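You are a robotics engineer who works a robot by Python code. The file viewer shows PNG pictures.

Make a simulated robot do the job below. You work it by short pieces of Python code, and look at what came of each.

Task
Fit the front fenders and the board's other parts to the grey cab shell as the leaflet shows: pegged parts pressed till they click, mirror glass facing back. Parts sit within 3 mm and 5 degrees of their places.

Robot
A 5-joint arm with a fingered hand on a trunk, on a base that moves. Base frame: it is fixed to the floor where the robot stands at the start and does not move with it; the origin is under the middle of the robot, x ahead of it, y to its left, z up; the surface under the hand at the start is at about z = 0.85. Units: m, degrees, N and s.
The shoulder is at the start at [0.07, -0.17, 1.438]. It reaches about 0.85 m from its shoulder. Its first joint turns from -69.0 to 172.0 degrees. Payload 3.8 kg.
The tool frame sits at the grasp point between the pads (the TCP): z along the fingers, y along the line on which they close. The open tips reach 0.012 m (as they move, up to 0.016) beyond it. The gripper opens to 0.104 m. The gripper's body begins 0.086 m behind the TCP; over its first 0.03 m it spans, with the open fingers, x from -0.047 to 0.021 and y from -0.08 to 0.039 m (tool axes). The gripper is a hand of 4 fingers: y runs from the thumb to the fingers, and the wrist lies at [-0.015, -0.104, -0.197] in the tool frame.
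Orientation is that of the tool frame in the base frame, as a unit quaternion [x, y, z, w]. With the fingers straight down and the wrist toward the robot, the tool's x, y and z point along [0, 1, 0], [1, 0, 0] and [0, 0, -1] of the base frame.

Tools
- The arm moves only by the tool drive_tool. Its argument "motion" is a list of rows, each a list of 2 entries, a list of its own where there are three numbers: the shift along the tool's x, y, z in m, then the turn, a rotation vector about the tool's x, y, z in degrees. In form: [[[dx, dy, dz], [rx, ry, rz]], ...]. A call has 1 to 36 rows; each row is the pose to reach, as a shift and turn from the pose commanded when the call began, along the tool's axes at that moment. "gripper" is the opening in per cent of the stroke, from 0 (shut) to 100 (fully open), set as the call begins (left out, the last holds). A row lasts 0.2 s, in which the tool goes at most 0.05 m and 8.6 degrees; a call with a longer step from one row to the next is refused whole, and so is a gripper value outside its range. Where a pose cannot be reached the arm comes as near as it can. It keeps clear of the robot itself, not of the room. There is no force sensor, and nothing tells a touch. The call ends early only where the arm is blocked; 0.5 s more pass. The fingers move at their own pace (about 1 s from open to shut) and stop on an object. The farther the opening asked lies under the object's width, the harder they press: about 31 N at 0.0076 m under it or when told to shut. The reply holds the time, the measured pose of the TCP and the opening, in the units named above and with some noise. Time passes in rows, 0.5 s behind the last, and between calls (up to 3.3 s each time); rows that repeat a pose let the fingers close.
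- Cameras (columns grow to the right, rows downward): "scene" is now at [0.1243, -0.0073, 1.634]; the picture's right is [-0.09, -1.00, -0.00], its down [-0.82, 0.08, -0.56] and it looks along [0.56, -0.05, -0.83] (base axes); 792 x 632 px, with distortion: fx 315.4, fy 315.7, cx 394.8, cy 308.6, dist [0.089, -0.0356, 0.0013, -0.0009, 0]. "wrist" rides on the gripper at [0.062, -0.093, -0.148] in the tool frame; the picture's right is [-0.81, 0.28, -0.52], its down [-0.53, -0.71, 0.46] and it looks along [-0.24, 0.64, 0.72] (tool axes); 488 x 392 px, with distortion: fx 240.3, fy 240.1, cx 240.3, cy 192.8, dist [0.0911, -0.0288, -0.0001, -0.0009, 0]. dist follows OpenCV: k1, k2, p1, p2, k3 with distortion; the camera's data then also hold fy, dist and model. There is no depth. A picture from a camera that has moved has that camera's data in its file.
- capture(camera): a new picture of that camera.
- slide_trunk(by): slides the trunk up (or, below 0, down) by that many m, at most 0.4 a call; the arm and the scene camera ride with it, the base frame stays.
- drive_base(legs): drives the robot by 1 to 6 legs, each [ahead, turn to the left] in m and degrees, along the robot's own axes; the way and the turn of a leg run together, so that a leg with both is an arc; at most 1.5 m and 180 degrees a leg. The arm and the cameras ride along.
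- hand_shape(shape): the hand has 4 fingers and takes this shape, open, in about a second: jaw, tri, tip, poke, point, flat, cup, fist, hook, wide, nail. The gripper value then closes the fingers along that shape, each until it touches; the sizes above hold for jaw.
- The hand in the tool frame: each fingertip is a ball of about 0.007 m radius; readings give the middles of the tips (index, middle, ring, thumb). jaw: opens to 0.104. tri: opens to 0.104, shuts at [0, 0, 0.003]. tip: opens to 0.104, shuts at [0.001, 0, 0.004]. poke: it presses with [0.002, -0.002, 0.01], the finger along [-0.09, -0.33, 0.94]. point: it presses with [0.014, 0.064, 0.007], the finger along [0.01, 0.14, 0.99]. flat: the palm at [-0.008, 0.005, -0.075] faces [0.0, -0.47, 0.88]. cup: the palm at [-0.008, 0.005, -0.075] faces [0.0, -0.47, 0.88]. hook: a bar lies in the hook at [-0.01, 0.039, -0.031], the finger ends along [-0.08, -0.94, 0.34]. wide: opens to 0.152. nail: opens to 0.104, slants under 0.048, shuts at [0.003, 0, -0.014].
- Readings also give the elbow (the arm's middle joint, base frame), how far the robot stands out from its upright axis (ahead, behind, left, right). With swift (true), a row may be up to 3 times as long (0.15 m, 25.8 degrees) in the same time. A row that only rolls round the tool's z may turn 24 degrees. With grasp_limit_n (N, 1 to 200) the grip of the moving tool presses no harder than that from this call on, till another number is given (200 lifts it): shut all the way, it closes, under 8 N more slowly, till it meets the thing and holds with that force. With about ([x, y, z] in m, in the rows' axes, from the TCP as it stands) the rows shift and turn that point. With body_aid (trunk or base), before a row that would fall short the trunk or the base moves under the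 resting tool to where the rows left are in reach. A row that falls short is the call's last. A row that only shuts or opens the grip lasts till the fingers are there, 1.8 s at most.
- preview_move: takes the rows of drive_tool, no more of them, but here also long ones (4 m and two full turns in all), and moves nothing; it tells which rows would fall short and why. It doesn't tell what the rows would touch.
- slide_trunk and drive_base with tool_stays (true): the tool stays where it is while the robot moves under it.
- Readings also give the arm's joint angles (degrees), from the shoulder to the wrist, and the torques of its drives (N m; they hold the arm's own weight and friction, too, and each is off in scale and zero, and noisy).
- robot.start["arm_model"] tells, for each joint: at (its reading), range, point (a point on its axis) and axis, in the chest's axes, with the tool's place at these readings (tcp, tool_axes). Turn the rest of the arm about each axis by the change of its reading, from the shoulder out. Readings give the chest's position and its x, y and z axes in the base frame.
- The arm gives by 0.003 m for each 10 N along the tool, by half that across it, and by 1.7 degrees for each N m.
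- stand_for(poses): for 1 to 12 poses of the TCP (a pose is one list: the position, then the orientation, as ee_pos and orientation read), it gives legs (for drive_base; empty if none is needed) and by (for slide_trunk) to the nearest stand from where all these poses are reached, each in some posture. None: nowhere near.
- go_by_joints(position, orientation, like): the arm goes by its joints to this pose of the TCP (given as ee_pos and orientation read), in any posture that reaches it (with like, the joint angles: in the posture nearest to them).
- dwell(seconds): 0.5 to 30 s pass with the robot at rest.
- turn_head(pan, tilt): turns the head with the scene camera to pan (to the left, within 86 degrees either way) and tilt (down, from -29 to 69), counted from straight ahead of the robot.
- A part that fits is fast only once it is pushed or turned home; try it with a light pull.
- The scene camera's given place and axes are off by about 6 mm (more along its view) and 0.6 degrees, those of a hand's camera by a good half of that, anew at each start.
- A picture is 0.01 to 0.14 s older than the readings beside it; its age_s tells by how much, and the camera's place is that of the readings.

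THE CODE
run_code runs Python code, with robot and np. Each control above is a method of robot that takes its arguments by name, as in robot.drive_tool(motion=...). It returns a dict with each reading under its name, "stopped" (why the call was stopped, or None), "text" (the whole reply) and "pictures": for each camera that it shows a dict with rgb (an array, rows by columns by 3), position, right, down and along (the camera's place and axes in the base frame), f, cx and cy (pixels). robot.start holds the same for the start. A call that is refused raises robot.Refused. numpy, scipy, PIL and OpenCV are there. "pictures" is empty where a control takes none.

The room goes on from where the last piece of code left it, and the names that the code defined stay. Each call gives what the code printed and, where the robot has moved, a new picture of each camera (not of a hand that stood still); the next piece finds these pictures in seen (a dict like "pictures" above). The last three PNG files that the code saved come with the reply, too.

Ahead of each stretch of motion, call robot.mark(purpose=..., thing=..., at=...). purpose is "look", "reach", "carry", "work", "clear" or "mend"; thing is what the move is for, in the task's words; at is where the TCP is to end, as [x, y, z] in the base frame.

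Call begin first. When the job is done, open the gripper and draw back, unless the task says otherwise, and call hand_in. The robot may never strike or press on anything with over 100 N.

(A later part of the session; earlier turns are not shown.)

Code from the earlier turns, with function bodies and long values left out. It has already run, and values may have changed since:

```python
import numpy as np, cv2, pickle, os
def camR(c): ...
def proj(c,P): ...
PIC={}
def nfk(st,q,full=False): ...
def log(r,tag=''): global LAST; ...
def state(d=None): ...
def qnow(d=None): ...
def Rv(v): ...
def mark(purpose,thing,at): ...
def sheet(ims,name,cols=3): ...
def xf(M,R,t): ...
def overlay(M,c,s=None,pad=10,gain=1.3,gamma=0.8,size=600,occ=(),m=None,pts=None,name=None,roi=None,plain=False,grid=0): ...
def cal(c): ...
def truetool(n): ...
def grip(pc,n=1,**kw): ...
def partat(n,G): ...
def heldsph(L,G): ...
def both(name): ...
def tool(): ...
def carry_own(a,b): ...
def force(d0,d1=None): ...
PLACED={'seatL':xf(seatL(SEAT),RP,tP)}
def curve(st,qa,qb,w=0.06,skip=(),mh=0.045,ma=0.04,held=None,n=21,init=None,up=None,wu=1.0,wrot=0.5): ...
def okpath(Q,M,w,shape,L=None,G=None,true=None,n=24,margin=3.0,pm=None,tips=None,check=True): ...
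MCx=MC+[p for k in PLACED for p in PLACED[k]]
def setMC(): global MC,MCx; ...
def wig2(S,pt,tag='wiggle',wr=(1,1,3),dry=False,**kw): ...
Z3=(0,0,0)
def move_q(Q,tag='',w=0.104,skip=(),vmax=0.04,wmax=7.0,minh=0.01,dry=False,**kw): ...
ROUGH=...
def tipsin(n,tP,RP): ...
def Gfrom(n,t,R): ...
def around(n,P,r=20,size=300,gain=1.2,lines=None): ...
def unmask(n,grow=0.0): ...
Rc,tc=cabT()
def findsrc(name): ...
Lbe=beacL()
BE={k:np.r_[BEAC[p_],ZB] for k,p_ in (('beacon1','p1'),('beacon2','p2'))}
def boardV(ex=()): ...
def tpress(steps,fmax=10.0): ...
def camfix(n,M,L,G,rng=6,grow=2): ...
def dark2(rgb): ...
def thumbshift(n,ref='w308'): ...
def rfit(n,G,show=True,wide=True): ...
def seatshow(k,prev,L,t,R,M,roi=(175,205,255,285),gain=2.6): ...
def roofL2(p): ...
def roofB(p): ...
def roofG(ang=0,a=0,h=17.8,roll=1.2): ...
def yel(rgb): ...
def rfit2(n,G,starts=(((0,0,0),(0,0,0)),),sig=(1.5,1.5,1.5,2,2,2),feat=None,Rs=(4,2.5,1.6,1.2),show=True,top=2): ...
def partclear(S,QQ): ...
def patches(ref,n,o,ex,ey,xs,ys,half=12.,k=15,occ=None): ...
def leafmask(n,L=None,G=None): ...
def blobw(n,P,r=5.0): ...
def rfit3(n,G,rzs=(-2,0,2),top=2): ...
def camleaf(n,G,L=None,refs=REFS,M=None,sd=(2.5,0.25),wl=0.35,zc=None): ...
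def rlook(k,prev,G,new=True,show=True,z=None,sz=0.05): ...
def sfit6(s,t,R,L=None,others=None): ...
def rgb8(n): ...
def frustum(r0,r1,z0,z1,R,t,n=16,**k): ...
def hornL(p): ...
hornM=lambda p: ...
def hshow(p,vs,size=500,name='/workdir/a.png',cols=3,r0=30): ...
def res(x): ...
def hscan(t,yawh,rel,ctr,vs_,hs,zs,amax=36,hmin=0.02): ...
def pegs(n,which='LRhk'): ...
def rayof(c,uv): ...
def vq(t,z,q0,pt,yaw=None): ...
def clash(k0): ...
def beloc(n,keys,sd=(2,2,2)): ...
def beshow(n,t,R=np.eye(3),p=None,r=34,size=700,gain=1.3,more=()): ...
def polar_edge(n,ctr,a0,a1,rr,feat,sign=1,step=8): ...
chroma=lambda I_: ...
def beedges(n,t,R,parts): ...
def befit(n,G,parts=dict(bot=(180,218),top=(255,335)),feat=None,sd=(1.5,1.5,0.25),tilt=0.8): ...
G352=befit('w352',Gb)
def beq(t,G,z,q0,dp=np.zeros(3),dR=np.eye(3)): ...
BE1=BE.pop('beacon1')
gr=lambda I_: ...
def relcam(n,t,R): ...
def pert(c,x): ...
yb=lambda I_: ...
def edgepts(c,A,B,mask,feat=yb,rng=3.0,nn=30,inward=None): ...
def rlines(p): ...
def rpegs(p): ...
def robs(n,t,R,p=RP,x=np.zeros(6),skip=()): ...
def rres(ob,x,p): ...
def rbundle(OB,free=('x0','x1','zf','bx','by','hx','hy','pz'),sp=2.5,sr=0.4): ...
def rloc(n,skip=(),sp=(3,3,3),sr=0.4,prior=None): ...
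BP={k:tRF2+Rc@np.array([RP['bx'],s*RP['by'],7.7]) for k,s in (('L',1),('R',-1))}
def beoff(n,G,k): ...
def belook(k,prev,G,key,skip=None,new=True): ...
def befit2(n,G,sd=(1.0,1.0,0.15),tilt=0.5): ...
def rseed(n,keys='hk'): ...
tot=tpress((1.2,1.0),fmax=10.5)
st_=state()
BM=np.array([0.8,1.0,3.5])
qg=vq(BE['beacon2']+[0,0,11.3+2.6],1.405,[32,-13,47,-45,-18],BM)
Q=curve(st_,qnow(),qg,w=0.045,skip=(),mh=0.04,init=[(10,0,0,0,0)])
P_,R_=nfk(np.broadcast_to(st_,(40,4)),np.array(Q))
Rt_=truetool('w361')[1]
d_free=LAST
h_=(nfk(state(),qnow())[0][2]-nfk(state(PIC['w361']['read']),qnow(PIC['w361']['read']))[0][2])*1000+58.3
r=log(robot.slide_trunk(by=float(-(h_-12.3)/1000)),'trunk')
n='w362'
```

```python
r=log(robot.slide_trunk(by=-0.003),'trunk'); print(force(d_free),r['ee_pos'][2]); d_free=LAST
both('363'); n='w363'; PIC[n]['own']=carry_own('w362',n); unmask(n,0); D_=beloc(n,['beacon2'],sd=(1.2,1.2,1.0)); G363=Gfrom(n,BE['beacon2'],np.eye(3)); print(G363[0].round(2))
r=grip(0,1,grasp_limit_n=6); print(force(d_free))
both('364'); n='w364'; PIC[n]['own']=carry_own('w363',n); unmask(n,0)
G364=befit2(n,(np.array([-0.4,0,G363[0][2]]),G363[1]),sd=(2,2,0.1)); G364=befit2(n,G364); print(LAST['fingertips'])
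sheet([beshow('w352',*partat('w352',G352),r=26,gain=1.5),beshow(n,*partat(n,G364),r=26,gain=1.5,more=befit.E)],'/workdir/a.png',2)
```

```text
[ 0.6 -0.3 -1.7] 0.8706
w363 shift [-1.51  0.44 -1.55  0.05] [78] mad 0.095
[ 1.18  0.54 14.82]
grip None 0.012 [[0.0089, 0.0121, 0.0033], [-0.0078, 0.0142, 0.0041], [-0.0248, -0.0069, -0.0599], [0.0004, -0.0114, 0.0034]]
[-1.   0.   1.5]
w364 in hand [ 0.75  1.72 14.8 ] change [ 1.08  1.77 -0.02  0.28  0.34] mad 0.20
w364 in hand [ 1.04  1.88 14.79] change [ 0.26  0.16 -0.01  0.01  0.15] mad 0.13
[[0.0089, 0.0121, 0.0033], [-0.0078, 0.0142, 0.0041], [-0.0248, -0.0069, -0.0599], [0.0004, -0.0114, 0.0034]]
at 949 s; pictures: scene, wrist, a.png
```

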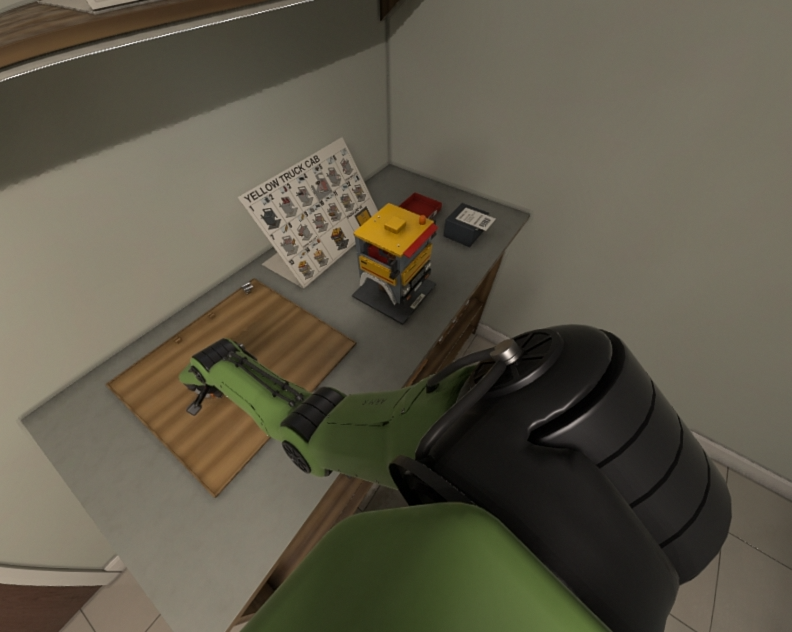

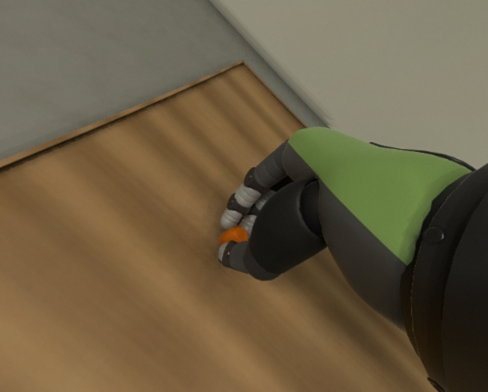

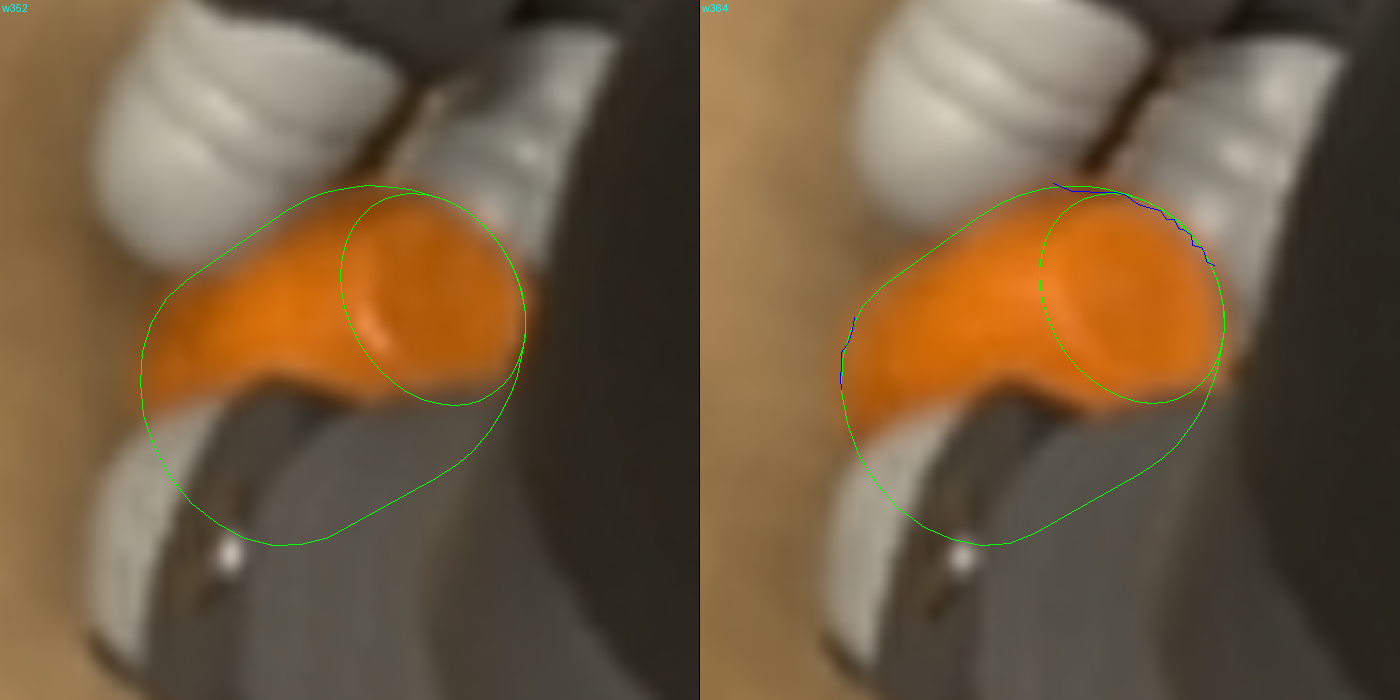

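```python
mark('carry','beacon',(BP['L']+[0,0,15])/1000); d_free=LAST
r=log(robot.slide_trunk(by=float(1.482-state()[3])),'trunk'); print(force(d_free),r['fingertips'],state())
both('365'); n='w365'; PIC[n]['own']=carry_own('w364',n); unmask(n,0); G365=befit2(n,G364); assert np.abs(G365[0]-G364[0]).max()<2
BE2=BE.pop('beacon2'); ROUGH.pop('beacon2',None)
st_=state(); qP=beq(BP['L'],G365,st_[3]-0.031,[21,37,92,-103,68],dp=np.array([-0.0035,0.0037,-0.0022]),dR=Rv([0.35,0.25,-0.75])); print(qP)
Q=curve(st_,qnow(),qP,w=0.03,skip=(),mh=0.04,held=heldsph(Lbe,G365),up=G365[1][:,2],wu=0.5)
P_,R_=nfk(np.broadcast_to(st_,(40,4)),np.array(Q)); print((P_[4::5]*1000).round().tolist())
okpath(Q,MCx,12,'tri',L=Lbe,G=G365,n=60,margin=15)
r=move_q(Q,'carry',w=0.02,skip=('cab',),vmax=0.03,wmax=6); assert not r['stopped']; d_free=LAST
both('366'); n='w366'; PIC[n]['own']=np.r_[camR(PIC[n]).T@np.array([-3.5,3.7,-2.2]),0,0,0]; camfix(n,MCx,Lbe,G365,rng=7)
overlay(MCx+xf(Lbe,*partat(n,G365)[::-1]),n,size=1300,name='/workdir/a.png',roi=(0,50,400,392))
```

```text
[-0.5  0.   0.2] [[0.0089, 0.0121, 0.0033], [-0.0078, 0.0142, 0.0041], [-0.0254, -0.0041, -0.0661], [0.0004, -0.0114, 0.0034]] [ 0.0246  0.0206 -9.4188  1.4823]
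w365 in hand [ 1.   1.5 14.8] change [-0.02 -0.39  0.01 -0.06 -0.07] mad 0.11
[  21.8386   37.2352   92.6896 -102.3068   66.0875]
most lean of the held part 4.0
[[652.0, -147.0, 976.0], [637.0, -211.0, 1006.0], [615.0, -270.0, 1036.0], [592.0, -332.0, 1079.0], [566.0, -394.0, 1132.0], [532.0, -450.0, 1170.0], [491.0, -497.0, 1170.0], [444.0, -541.0, 1140.0]]
room {} qm 10.0
[22] rows {'hand': 0.055, 'at': 0.0, 'arm': 0.07, 'self': 0.072, 'qm': 10.0} every row is in reach
t 955.2 stop None | st [ 0.0243  0.0205 -9.4188  1.4822] q [  21.9   37.1   92.5 -102.    66. ] 
  tcp [ 0.4453 -0.5429  1.1392] y [ 0.0711 -0.9974  0.0102] z [ 0.0008 -0.0102 -0.9999] w 0.0103 tri
w366 score 1454 n 2524 mad 0.31 true-fk [-2.9  1.3 -2.1] [ 0.15 -0.14 -0.59] [1450, 1448, 1373, 995, 994, 796, 695]
at 955 s; pictures: scene, wrist, a.png
```

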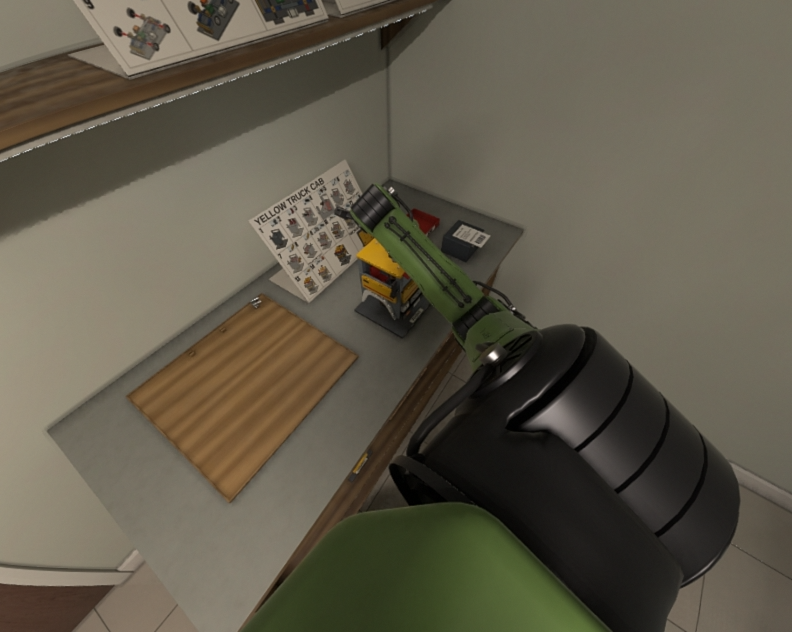

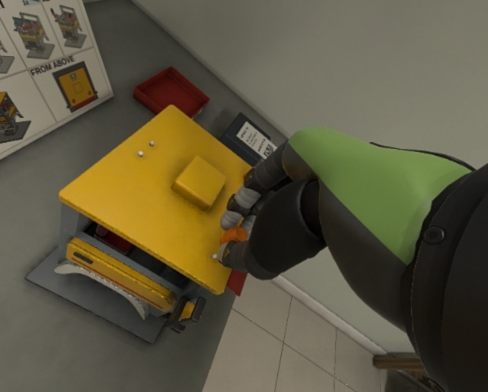

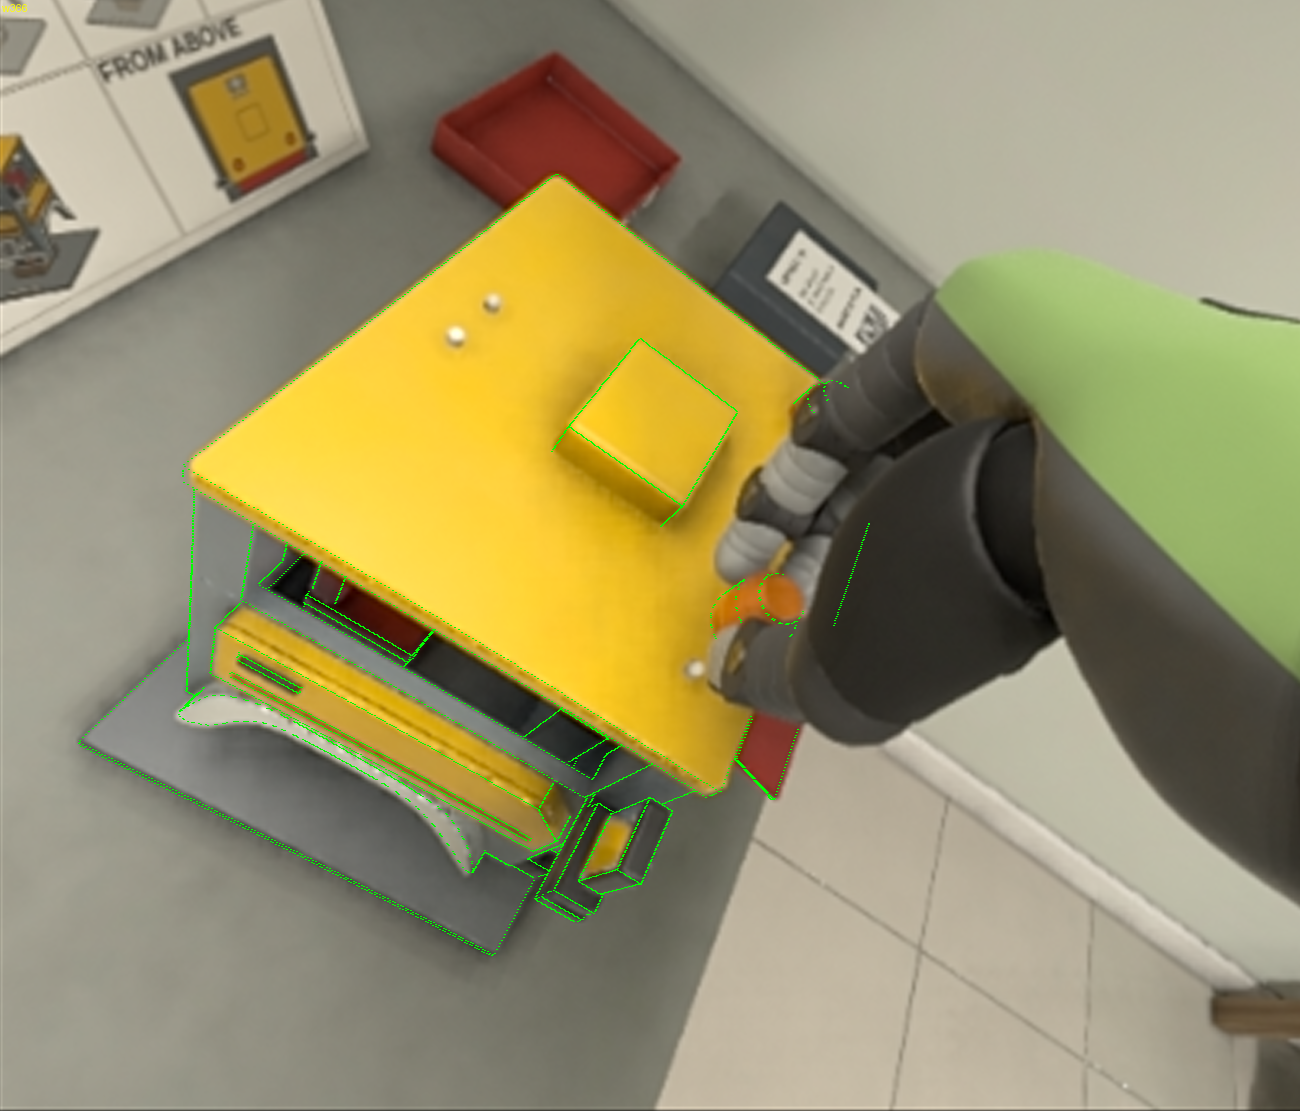

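```python
n='w366'; o_cab=PIC[n]['own'].copy(); unmask(n,0)
G366=befit2(n,G365); G366=befit2(n,G366); beoff(n,G366,'L'); pegs(n,'Lhk')
exec(findsrc('robs').replace("n=='w354'","n in('w354','w366')"),globals())
rloc(n,skip=('R','left'),prior=o_cab,sp=(1.5,1.5,1.5),sr=0.3); d_=beoff(n,G366,'L'); pegs(n,'Lhk'); print(LAST['fingertips'])
sheet([beshow(n,*partat(n,G366),r=34,gain=1.5,more=befit.E)],'/workdir/a.png',1)
```

```text
w366 in hand [ 0.86  1.47 14.81] change [-0.12 -0.03  0.01 -0.01 -0.14] mad 0.10
w366 in hand [ 0.85  1.45 14.82] change [ 0.03 -0.02  0.01 -0.01 -0.16] mad 0.12
w366 beacon off peg [ 1.63 -2.23 30.18] lean [-0.2  0.2]
w366 L [-50.53  53.79  11.2 ] [214.2 255.7]
w366 h [53.87  8.59 11.2 ] [140.3 152.7]
w366 k [53.92 -9.42 11.2 ] [151.8 142.3]
w366 {'rear': 30, 'right': 26, 'front': 0} ['L', 'h', 'k'] rms 0.21 true-fk [-2.7  0.8 -3. ] [ 0.1  -0.03 -0.66]
w366 beacon off peg [ 1.87 -2.75 29.23] lean [-0.1  0.2]
w366 L [-50.05  53.74  11.2 ] [214.2 255.7]
w366 h [53.73  8.76 11.2 ] [140.3 152.7]
w366 k [53.76 -9.16 11.2 ] [151.8 142.3]
[[0.0089, 0.0121, 0.0033], [-0.0078, 0.0142, 0.0041], [-0.0254, -0.0041, -0.0661], [0.0004, -0.0114, 0.0034]]
at 955 s; pictures: a.png
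```

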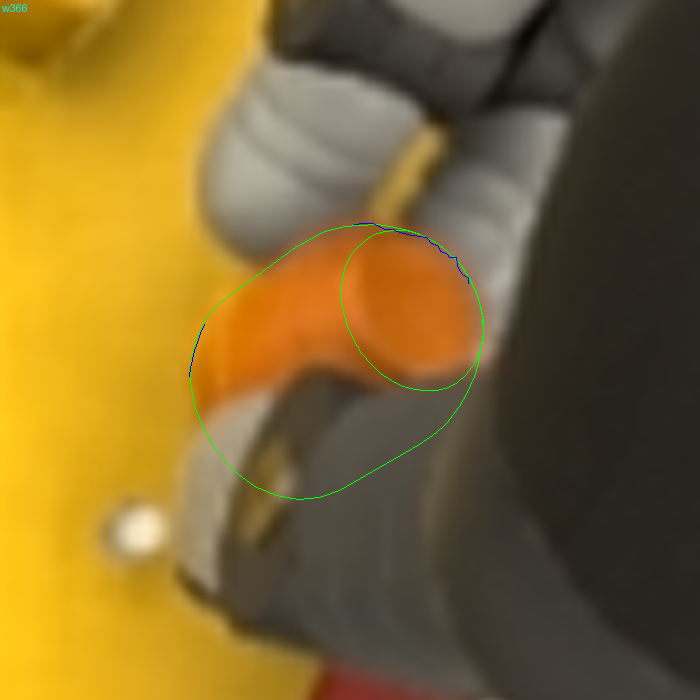

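```python
def belook2(k,prev,G,key,new=True):
    n='w'+k
    if new: both(k)
    PIC[n]['own']=carry_own(prev,n); camfix(n,MCx,Lbe,G,rng=5); unmask(n,0); G2=befit2(n,G); da=beoff(n,G2,key)+[0.3,-0.1,0]
    rloc(n,skip=('R','L','left'),prior=PIC[n]['own'].copy(),sp=(1.2,1.2,1.2),sr=0.25); db=beoff(n,G2,key); print(LAST['fingertips'],'force',force(d_free))
    t,R=partat(n,G2); pg=proj(cal(n),np.array([BP[key]+[2.15*np.cos(a_),2.15*np.sin(a_),4.8] for a_ in np.linspace(0,6.3,16)])/1000)
    sheet([beshow(n,t,R,r=30,gain=1.6,more=befit.E+[(pg,(0,255,255))])],'/workdir/a.png',1); return n,G2,(da+db)/2
mark('work','beacon',(BP['L']+[0,0,15])/1000)
r=wig2([(Rc@np.array([-1.75,2.4,-2.0]),Z3)],G366[0]/1000,'aim',wr=(1,1,0.01))
r=log(robot.slide_trunk(by=-0.019),'trunk'); d_free=LAST
n,G367,d_=belook2('367','w366',G366,'L'); print(d_)
```

```text
planned turn [0.   0.   0.02] shift [-1.7  2.4 -2. ]
aim went [-1.5  1.7 -1. ] [-0.08 -0.07  0.04] w 0.0103 None
w367 score 1527 n 2586 mad 0.31 true-fk [-2.7  2.9 -2.4] [ 0.19 -0.06 -0.56] [1525, 1525, 1525, 1524, 1524, 1522, 978]
w367 in hand [ 0.36  1.19 14.83] change [-0.43 -0.26  0.01 -0.05 -0.29] mad 0.16
w367 beacon off peg [-0.1   0.93  9.96] lean [0.1 0.2]
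w367 {'rear': 30, 'right': 26, 'front': 0} ['h', 'k'] rms 0.16 true-fk [-2.8  3.1 -2.5] [ 0.19  0.02 -0.61]
w367 beacon off peg [-0.17  1.15  9.89] lean [0.1 0.2]
[[0.0094, 0.0108, 0.004], [-0.0094, 0.0131, 0.0036], [-0.0254, -0.0041, -0.0661], [0.0004, -0.0114, 0.0034]] force [0. 0. 0.]
[0.0165 0.9884 9.9231]
at 957 s; pictures: scene, wrist, a.png
```

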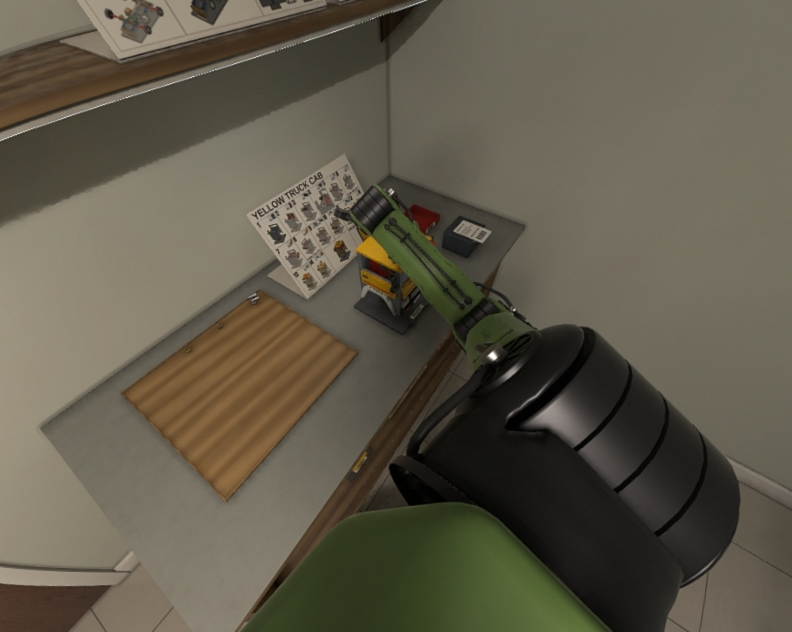

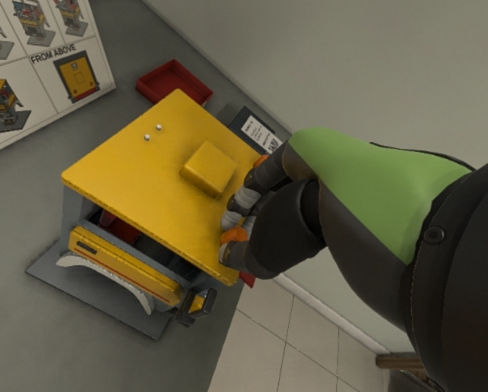

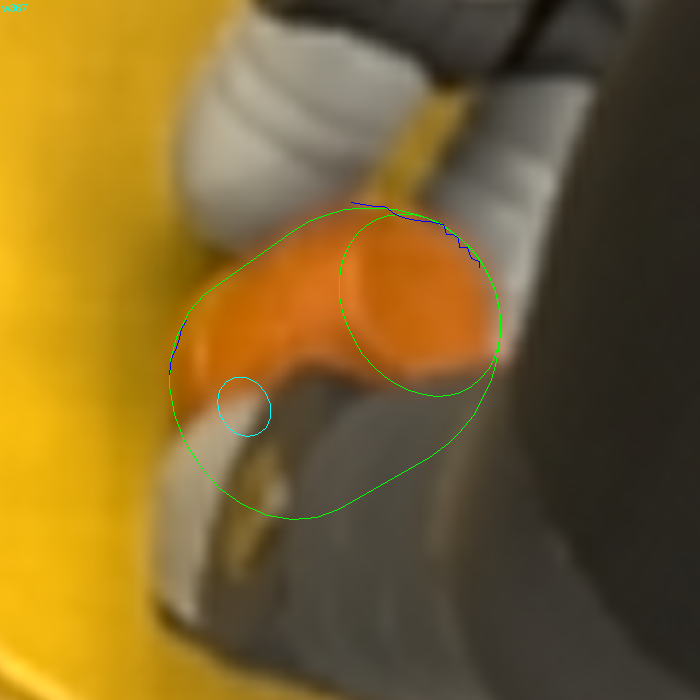

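```python
r=wig2([(Rc@np.array([0,-0.9,-2.0]),Z3)],G367[0]/1000,'aim',wr=(1,1,0.01)); d_free=LAST
n,G368,d_=belook2('368','w367',G367,'L'); print(d_)
if np.hypot(*d_[:2])<0.8:
    r=log(robot.slide_trunk(by=float(-(d_[2]-2.2)/1000)),'trunk'); print('lowered',force(d_free),state())
    n,G369,d_=belook2('369','w368',G368,'L'); print(d_)
```

```text
planned turn [0.   0.   0.01] shift [-0.  -0.9 -2. ]
aim went [-1.1 -1.9 -2.2] [-0.11  0.1  -0.01] w 0.01 None
w368 score 1540 n 2615 mad 0.30 true-fk [-2.8  3.4 -2.8] [ 0.23 -0.05 -0.61] [1537, 1537, 1536, 1535, 1535, 1532, 1010]
w368 in hand [ 0.38  1.25 14.84] change [ 0.02  0.03  0.01 -0.11 -0.02] mad 0.17
w368 beacon off peg [-1.21 -0.48  7.31] lean [0.2 0.3]
w368 {'rear': 30, 'right': 26, 'front': 0} ['h', 'k'] rms 0.22 true-fk [-2.7  3.4 -3. ] [ 0.23  0.07 -0.66]
w368 beacon off peg [-1.17 -0.49  7.11] lean [0.3 0.3]
[[0.0094, 0.0108, 0.004], [-0.0094, 0.0131, 0.0036], [-0.0254, -0.0041, -0.0661], [0.0004, -0.0114, 0.0034]] force [0. 0. 0.]
[-1.0366 -0.5357  7.2126]
at 957 s; pictures: scene, wrist, a.png
```

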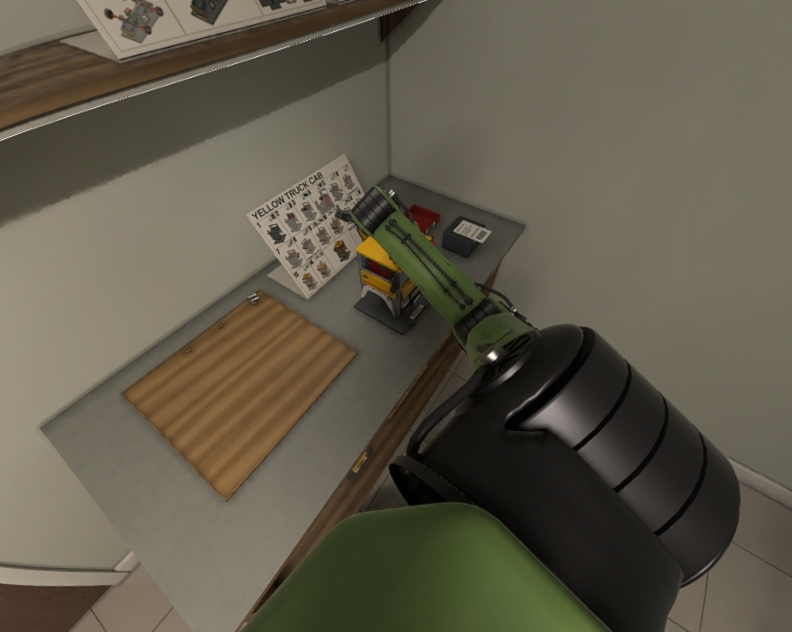

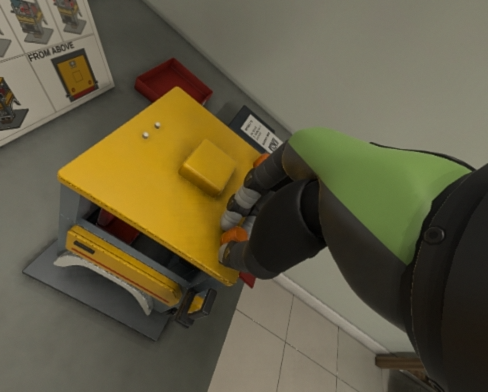

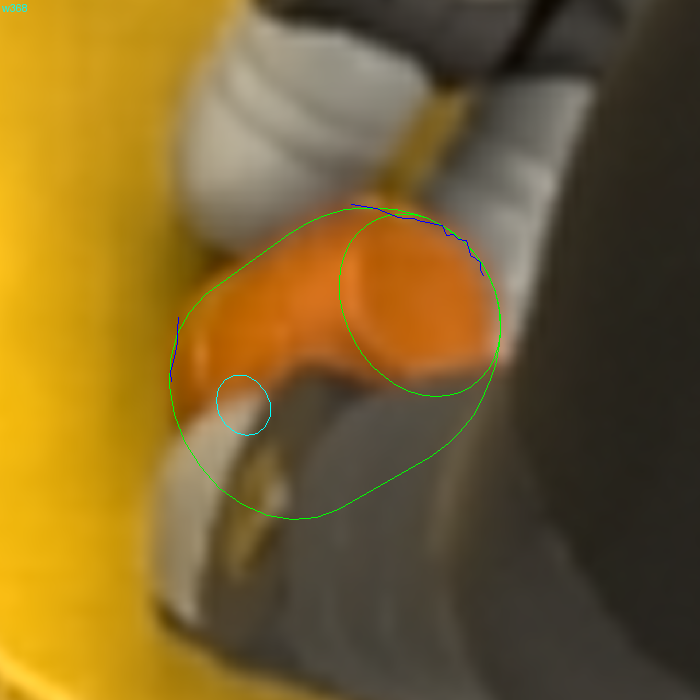

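```python
r=wig2([(Rc@np.array([1.0,0.45,-1.2]),Z3)],G368[0]/1000,'aim',wr=(1,1,0.01)); print(force(d_free))
n,G369,d_=belook2('369','w368',G368,'L'); print(d_)
if np.hypot(*d_[:2])<0.9:
    d_free=LAST
    r=log(robot.slide_trunk(by=float(-(d_[2]-2.2)/1000)),'trunk'); print('lowered',force(d_free),state())
    n,G370,d_=belook2('370','w369',G369,'L'); print(d_)
```

```text
planned turn [0.   0.01 0.46] shift [ 1.   0.4 -1.2]
aim went [ 2.1  0.5 -1.3] [ 0.08 -0.04  0.51] w 0.01 None
[-0.  -0.7 -0.4]
w369 score 1536 n 2619 mad 0.31 true-fk [-2.7  3.3 -2.5] [ 0.22 -0.07 -0.59] [1535, 1534, 1534, 1533, 1531, 1529, 1007]
w369 in hand [ 0.37  1.31 14.85] change [ 0.02  0.04  0.01 -0.1  -0.14] mad 0.16
w369 beacon off peg [ 0.97 -0.19  6.36] lean [0.3 0.4]
w369 {'rear': 30, 'right': 26, 'front': 0} ['h', 'k'] rms 0.23 true-fk [-2.7  3.3 -2.6] [ 0.22  0.05 -0.65]
w369 beacon off peg [ 0.97 -0.12  6.22] lean [0.4 0.4]
[[0.0094, 0.0108, 0.004], [-0.0094, 0.0131, 0.0036], [-0.0254, -0.0041, -0.0661], [0.0004, -0.0114, 0.0034]] force [-0.  -0.7 -0.4]
[ 1.1175 -0.2012  6.2878]
at 958 s; pictures: scene, wrist, a.png
```

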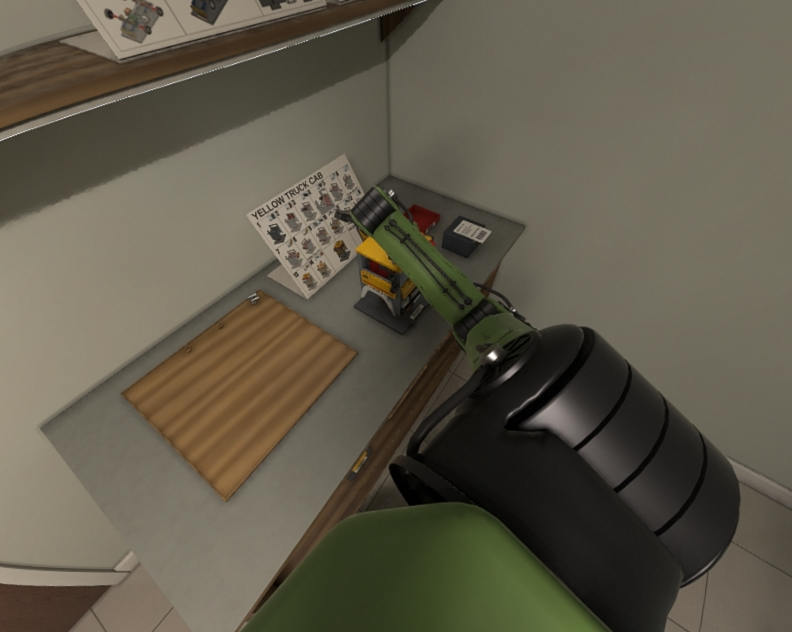

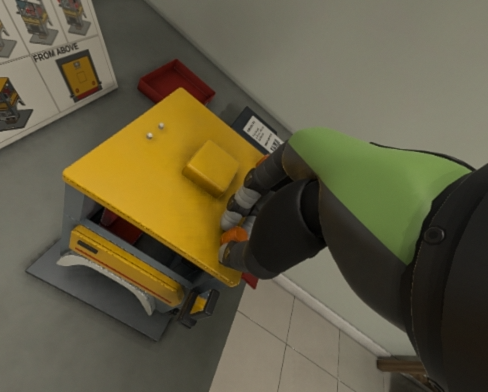

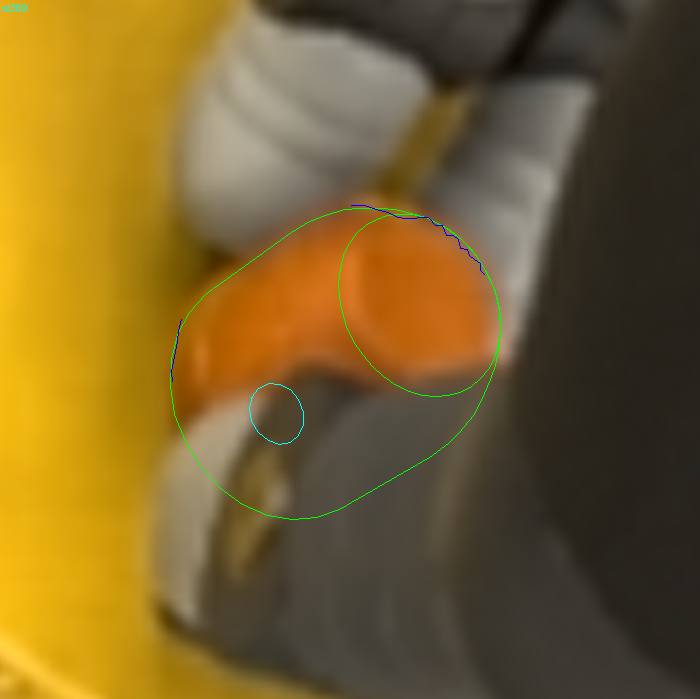

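```python
d_free=LAST
r=log(robot.slide_trunk(by=-0.004),'trunk'); print('lowered',force(d_free),state())
n,G370,d_=belook2('370','w369',G369,'L'); print(d_)
```

```text
lowered [-0.5  0.6  1.9] [ 0.0237  0.0185 -9.4245  1.457 ]
w370 score 1554 n 2650 mad 0.31 true-fk [-2.1  3.5 -1.3] [ 0.26 -0.13 -0.62] [1552, 1552, 1551, 1550, 1548, 1547, 989]
w370 in hand [ 0.18  1.19 14.86] change [-0.18 -0.12  0.01 -0.04 -0.11] mad 0.13
w370 beacon off peg [0.43 0.02 2.82] lean [0.4 0.5]
w370 {'rear': 30, 'right': 26, 'front': 0} ['h', 'k'] rms 0.20 true-fk [-2.   3.6 -1.5] [ 0.25 -0.01 -0.68]
w370 beacon off peg [0.41 0.16 2.71] lean [0.5 0.5]
[[0.0094, 0.0108, 0.004], [-0.0098, 0.0133, 0.0037], [-0.0254, -0.0041, -0.0661], [-0.0001, -0.013, 0.0029]] force [-0.5  0.6  1.9]
[0.5738 0.0424 2.7659]
at 958 s; pictures: scene, wrist, a.png
```

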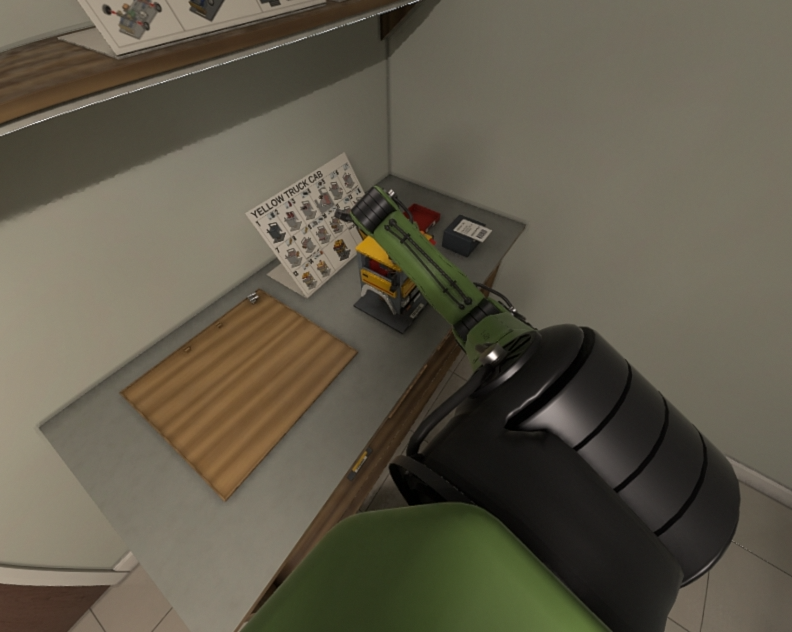

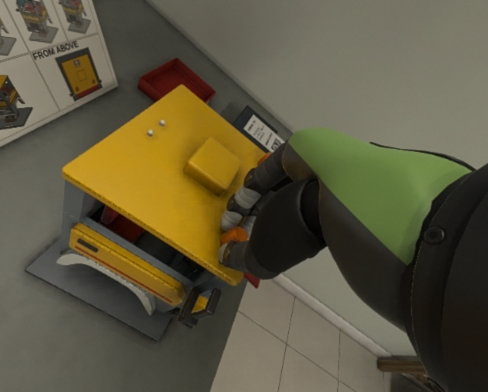

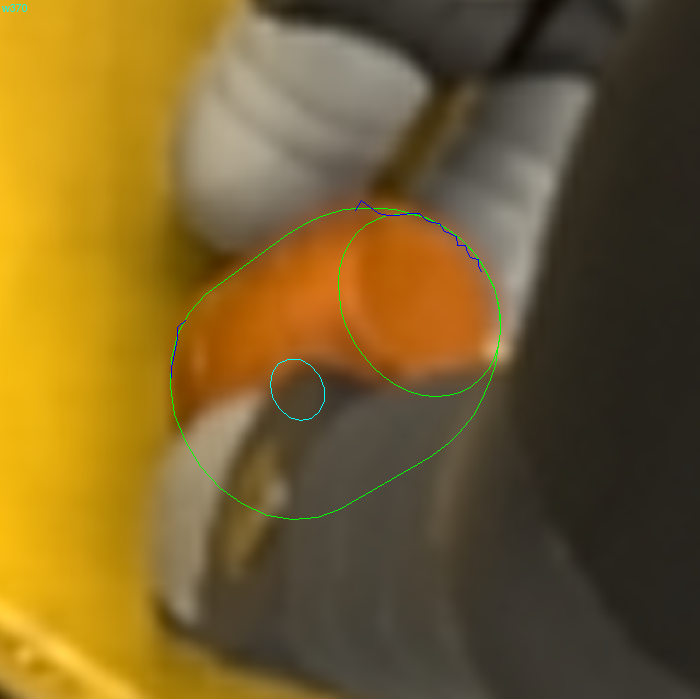

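```python
d_free=LAST
r=grip(0,1,grasp_limit_n=11); print(force(d_free))
tot=tpress((3.5,2.0,1.8,1.5,1.2,1.0),fmax=9.5)
n,G371,d_=belook2('371','w370',G370,'L'); print(d_,((truetool(n)[0]*1000-BP['L'])@Rc).round(2))
```

```text
grip None 0.0092 [[0.0091, 0.0101, 0.0036], [-0.0086, 0.0128, 0.0041], [-0.0254, -0.0041, -0.0661], [-0.0006, -0.0123, 0.0033]]
[ 0.5 -0.4 -1.6]
down 3.5 [ 1.4 -0.4 -3.2] [0.0091, 0.0101, 0.0036] [-0.0014, -0.0122, 0.0033] None
down 5.5 [ 1.3 -0.4 -6.5] [0.0091, 0.0101, 0.0036] [-0.0014, -0.0122, 0.0033] None
down 7.3 [ 0.7 -0.8 -7.5] [0.0091, 0.0101, 0.0036] [-0.0014, -0.0122, 0.0033] None
down 8.8 [ 1.3 -0.9 -9.9] [0.0091, 0.0101, 0.0036] [0.0002, -0.0121, 0.0026] None
w371 score 1565 n 2661 mad 0.30 true-fk [-2.8  1.7 -0.8] [ 0.15 -0.25 -0.56] [1564, 1564, 1564, 1560, 1544, 981, 915]
w371 in hand [-0.29  1.86 14.85] change [-0.48  0.68 -0.02  0.04  0.05] mad 0.11
w371 beacon off peg [-0.16 -0.28 -0.14] lean [0.  0.7]
w371 {'rear': 30, 'right': 26, 'front': 0} ['h', 'k'] rms 0.17 true-fk [-2.9  1.9 -0.7] [ 0.16 -0.11 -0.6 ]
w371 beacon off peg [-0.3  -0.03 -0.02] lean [0.2 0.7]
[[0.0091, 0.0101, 0.0036], [-0.0093, 0.0136, 0.0025], [-0.0254, -0.0041, -0.0661], [0.0002, -0.0121, 0.0026]] force [ 1.3 -0.9 -9.9]
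[-0.0843 -0.2053 -0.0786] [-0.2   2.04 14.8 ]
at 962 s; pictures: scene, wrist, a.png
```

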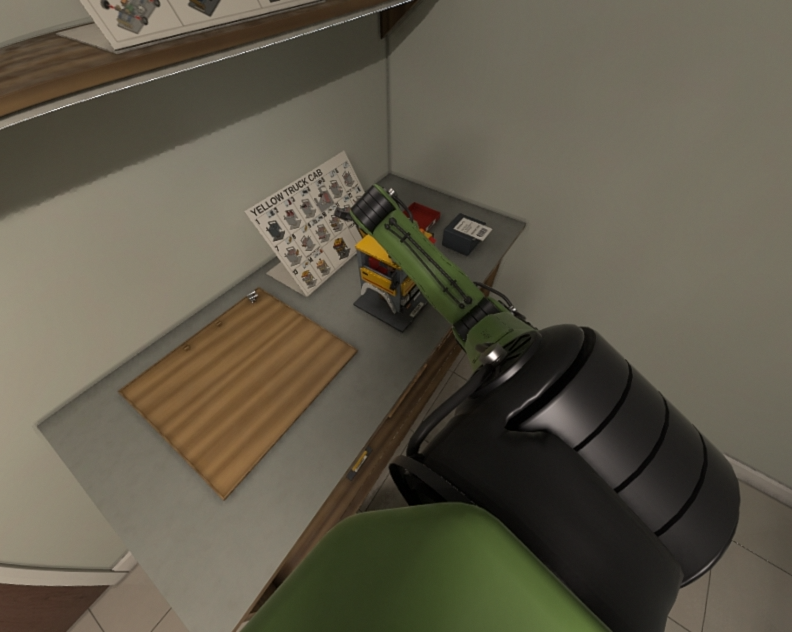

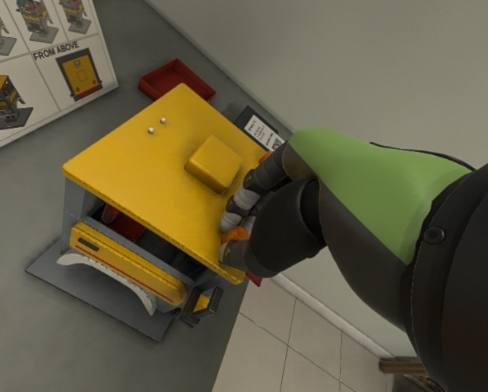

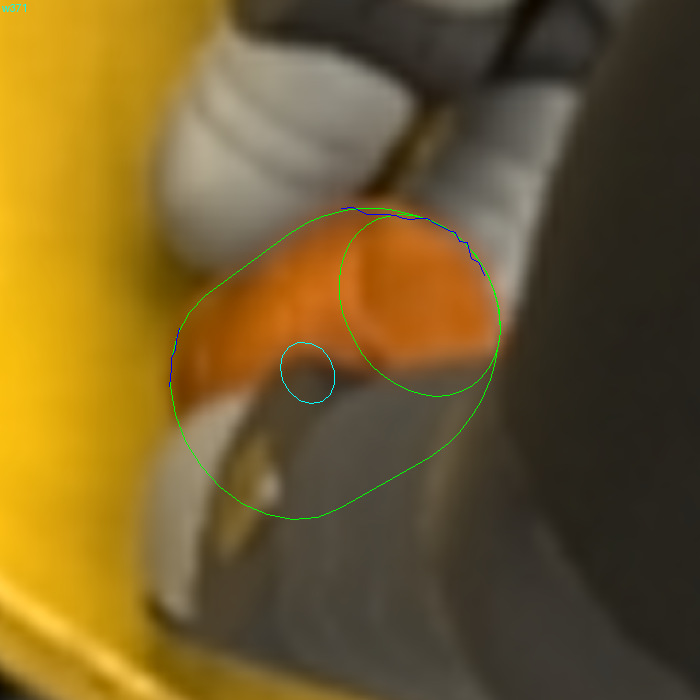

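```python
tot=tpress((1.2,),fmax=10.5)
r=log(robot.slide_trunk(by=(5.8+tot)/1000),'ease'); print('ease',force(d_free),r['ee_pos'][2])
r=grip(0,1,grasp_limit_n=3.5)
for s_ in (0.003,0.002,0.002):
    r=log(robot.slide_trunk(by=s_),'light pull'); f=force(d_free); print('pull',f,r['fingertips'][1],r['fingertips'][3],r['ee_pos'][2])
    if f[2]>2.6: break
n,G372,d_=belook2('372','w371',G370,'L'); print(((truetool(n)[0]*1000-BP['L'])@Rc).round(2),state())
sheet([beshow(k,BP['L'],r=30,gain=1.6) for k in ('w371','w372')],'/workdir/a.png',2)
```

```text
down 1.2 [  1.   -0.7 -11.6] [0.0091, 0.0101, 0.0036] [0.0002, -0.0121, 0.0026] None
ease [ 2.1 -1.4 -4. ] 1.1102
grip None 0.0083 [[0.0091, 0.0101, 0.0036], [-0.0084, 0.0131, 0.0043], [-0.0248, -0.0036, -0.0651], [-0.0005, -0.0132, 0.0028]]
pull [ 0.6 -0.1  0.1] [-0.0099, 0.0142, 0.0037] [-0.0005, -0.0132, 0.0028] 1.1109
pull [ 0.7 -1.3  1.3] [-0.0099, 0.0142, 0.0037] [-0.0005, -0.0132, 0.0028] 1.1127
pull [-0.1 -0.7  0.7] [-0.0098, 0.0142, 0.0034] [-0.0005, -0.0132, 0.0028] 1.1159
w372 score 1539 n 2613 mad 0.31 true-fk [-2.   4.4 -2. ] [ 0.22 -0.16 -0.5 ] [1538, 1537, 1536, 1536, 1534, 993, 963]
w372 in hand [ 0.9   0.38 14.87] change [ 0.75 -0.8   0.    0.06 -0.11] mad 0.68
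w372 beacon off peg [1.41 0.93 6.52] lean [0.5 0.4]
w372 {'rear': 30, 'right': 26, 'front': 0} ['h', 'k'] rms 0.23 true-fk [-2.   4.5 -2. ] [ 0.23 -0.06 -0.58]
w372 beacon off peg [1.37 1.12 6.46] lean [0.6 0.4]
[[0.0093, 0.0094, 0.0014], [-0.0098, 0.0142, 0.0034], [-0.0262, -0.0054, -0.0616], [-0.0005, -0.0132, 0.0028]] force [-0.1 -0.7  0.7]
[ 0.47  1.56 21.33] [ 0.0241  0.0178 -9.4188  1.4618]
at 965 s; pictures: scene, wrist, a.png
```

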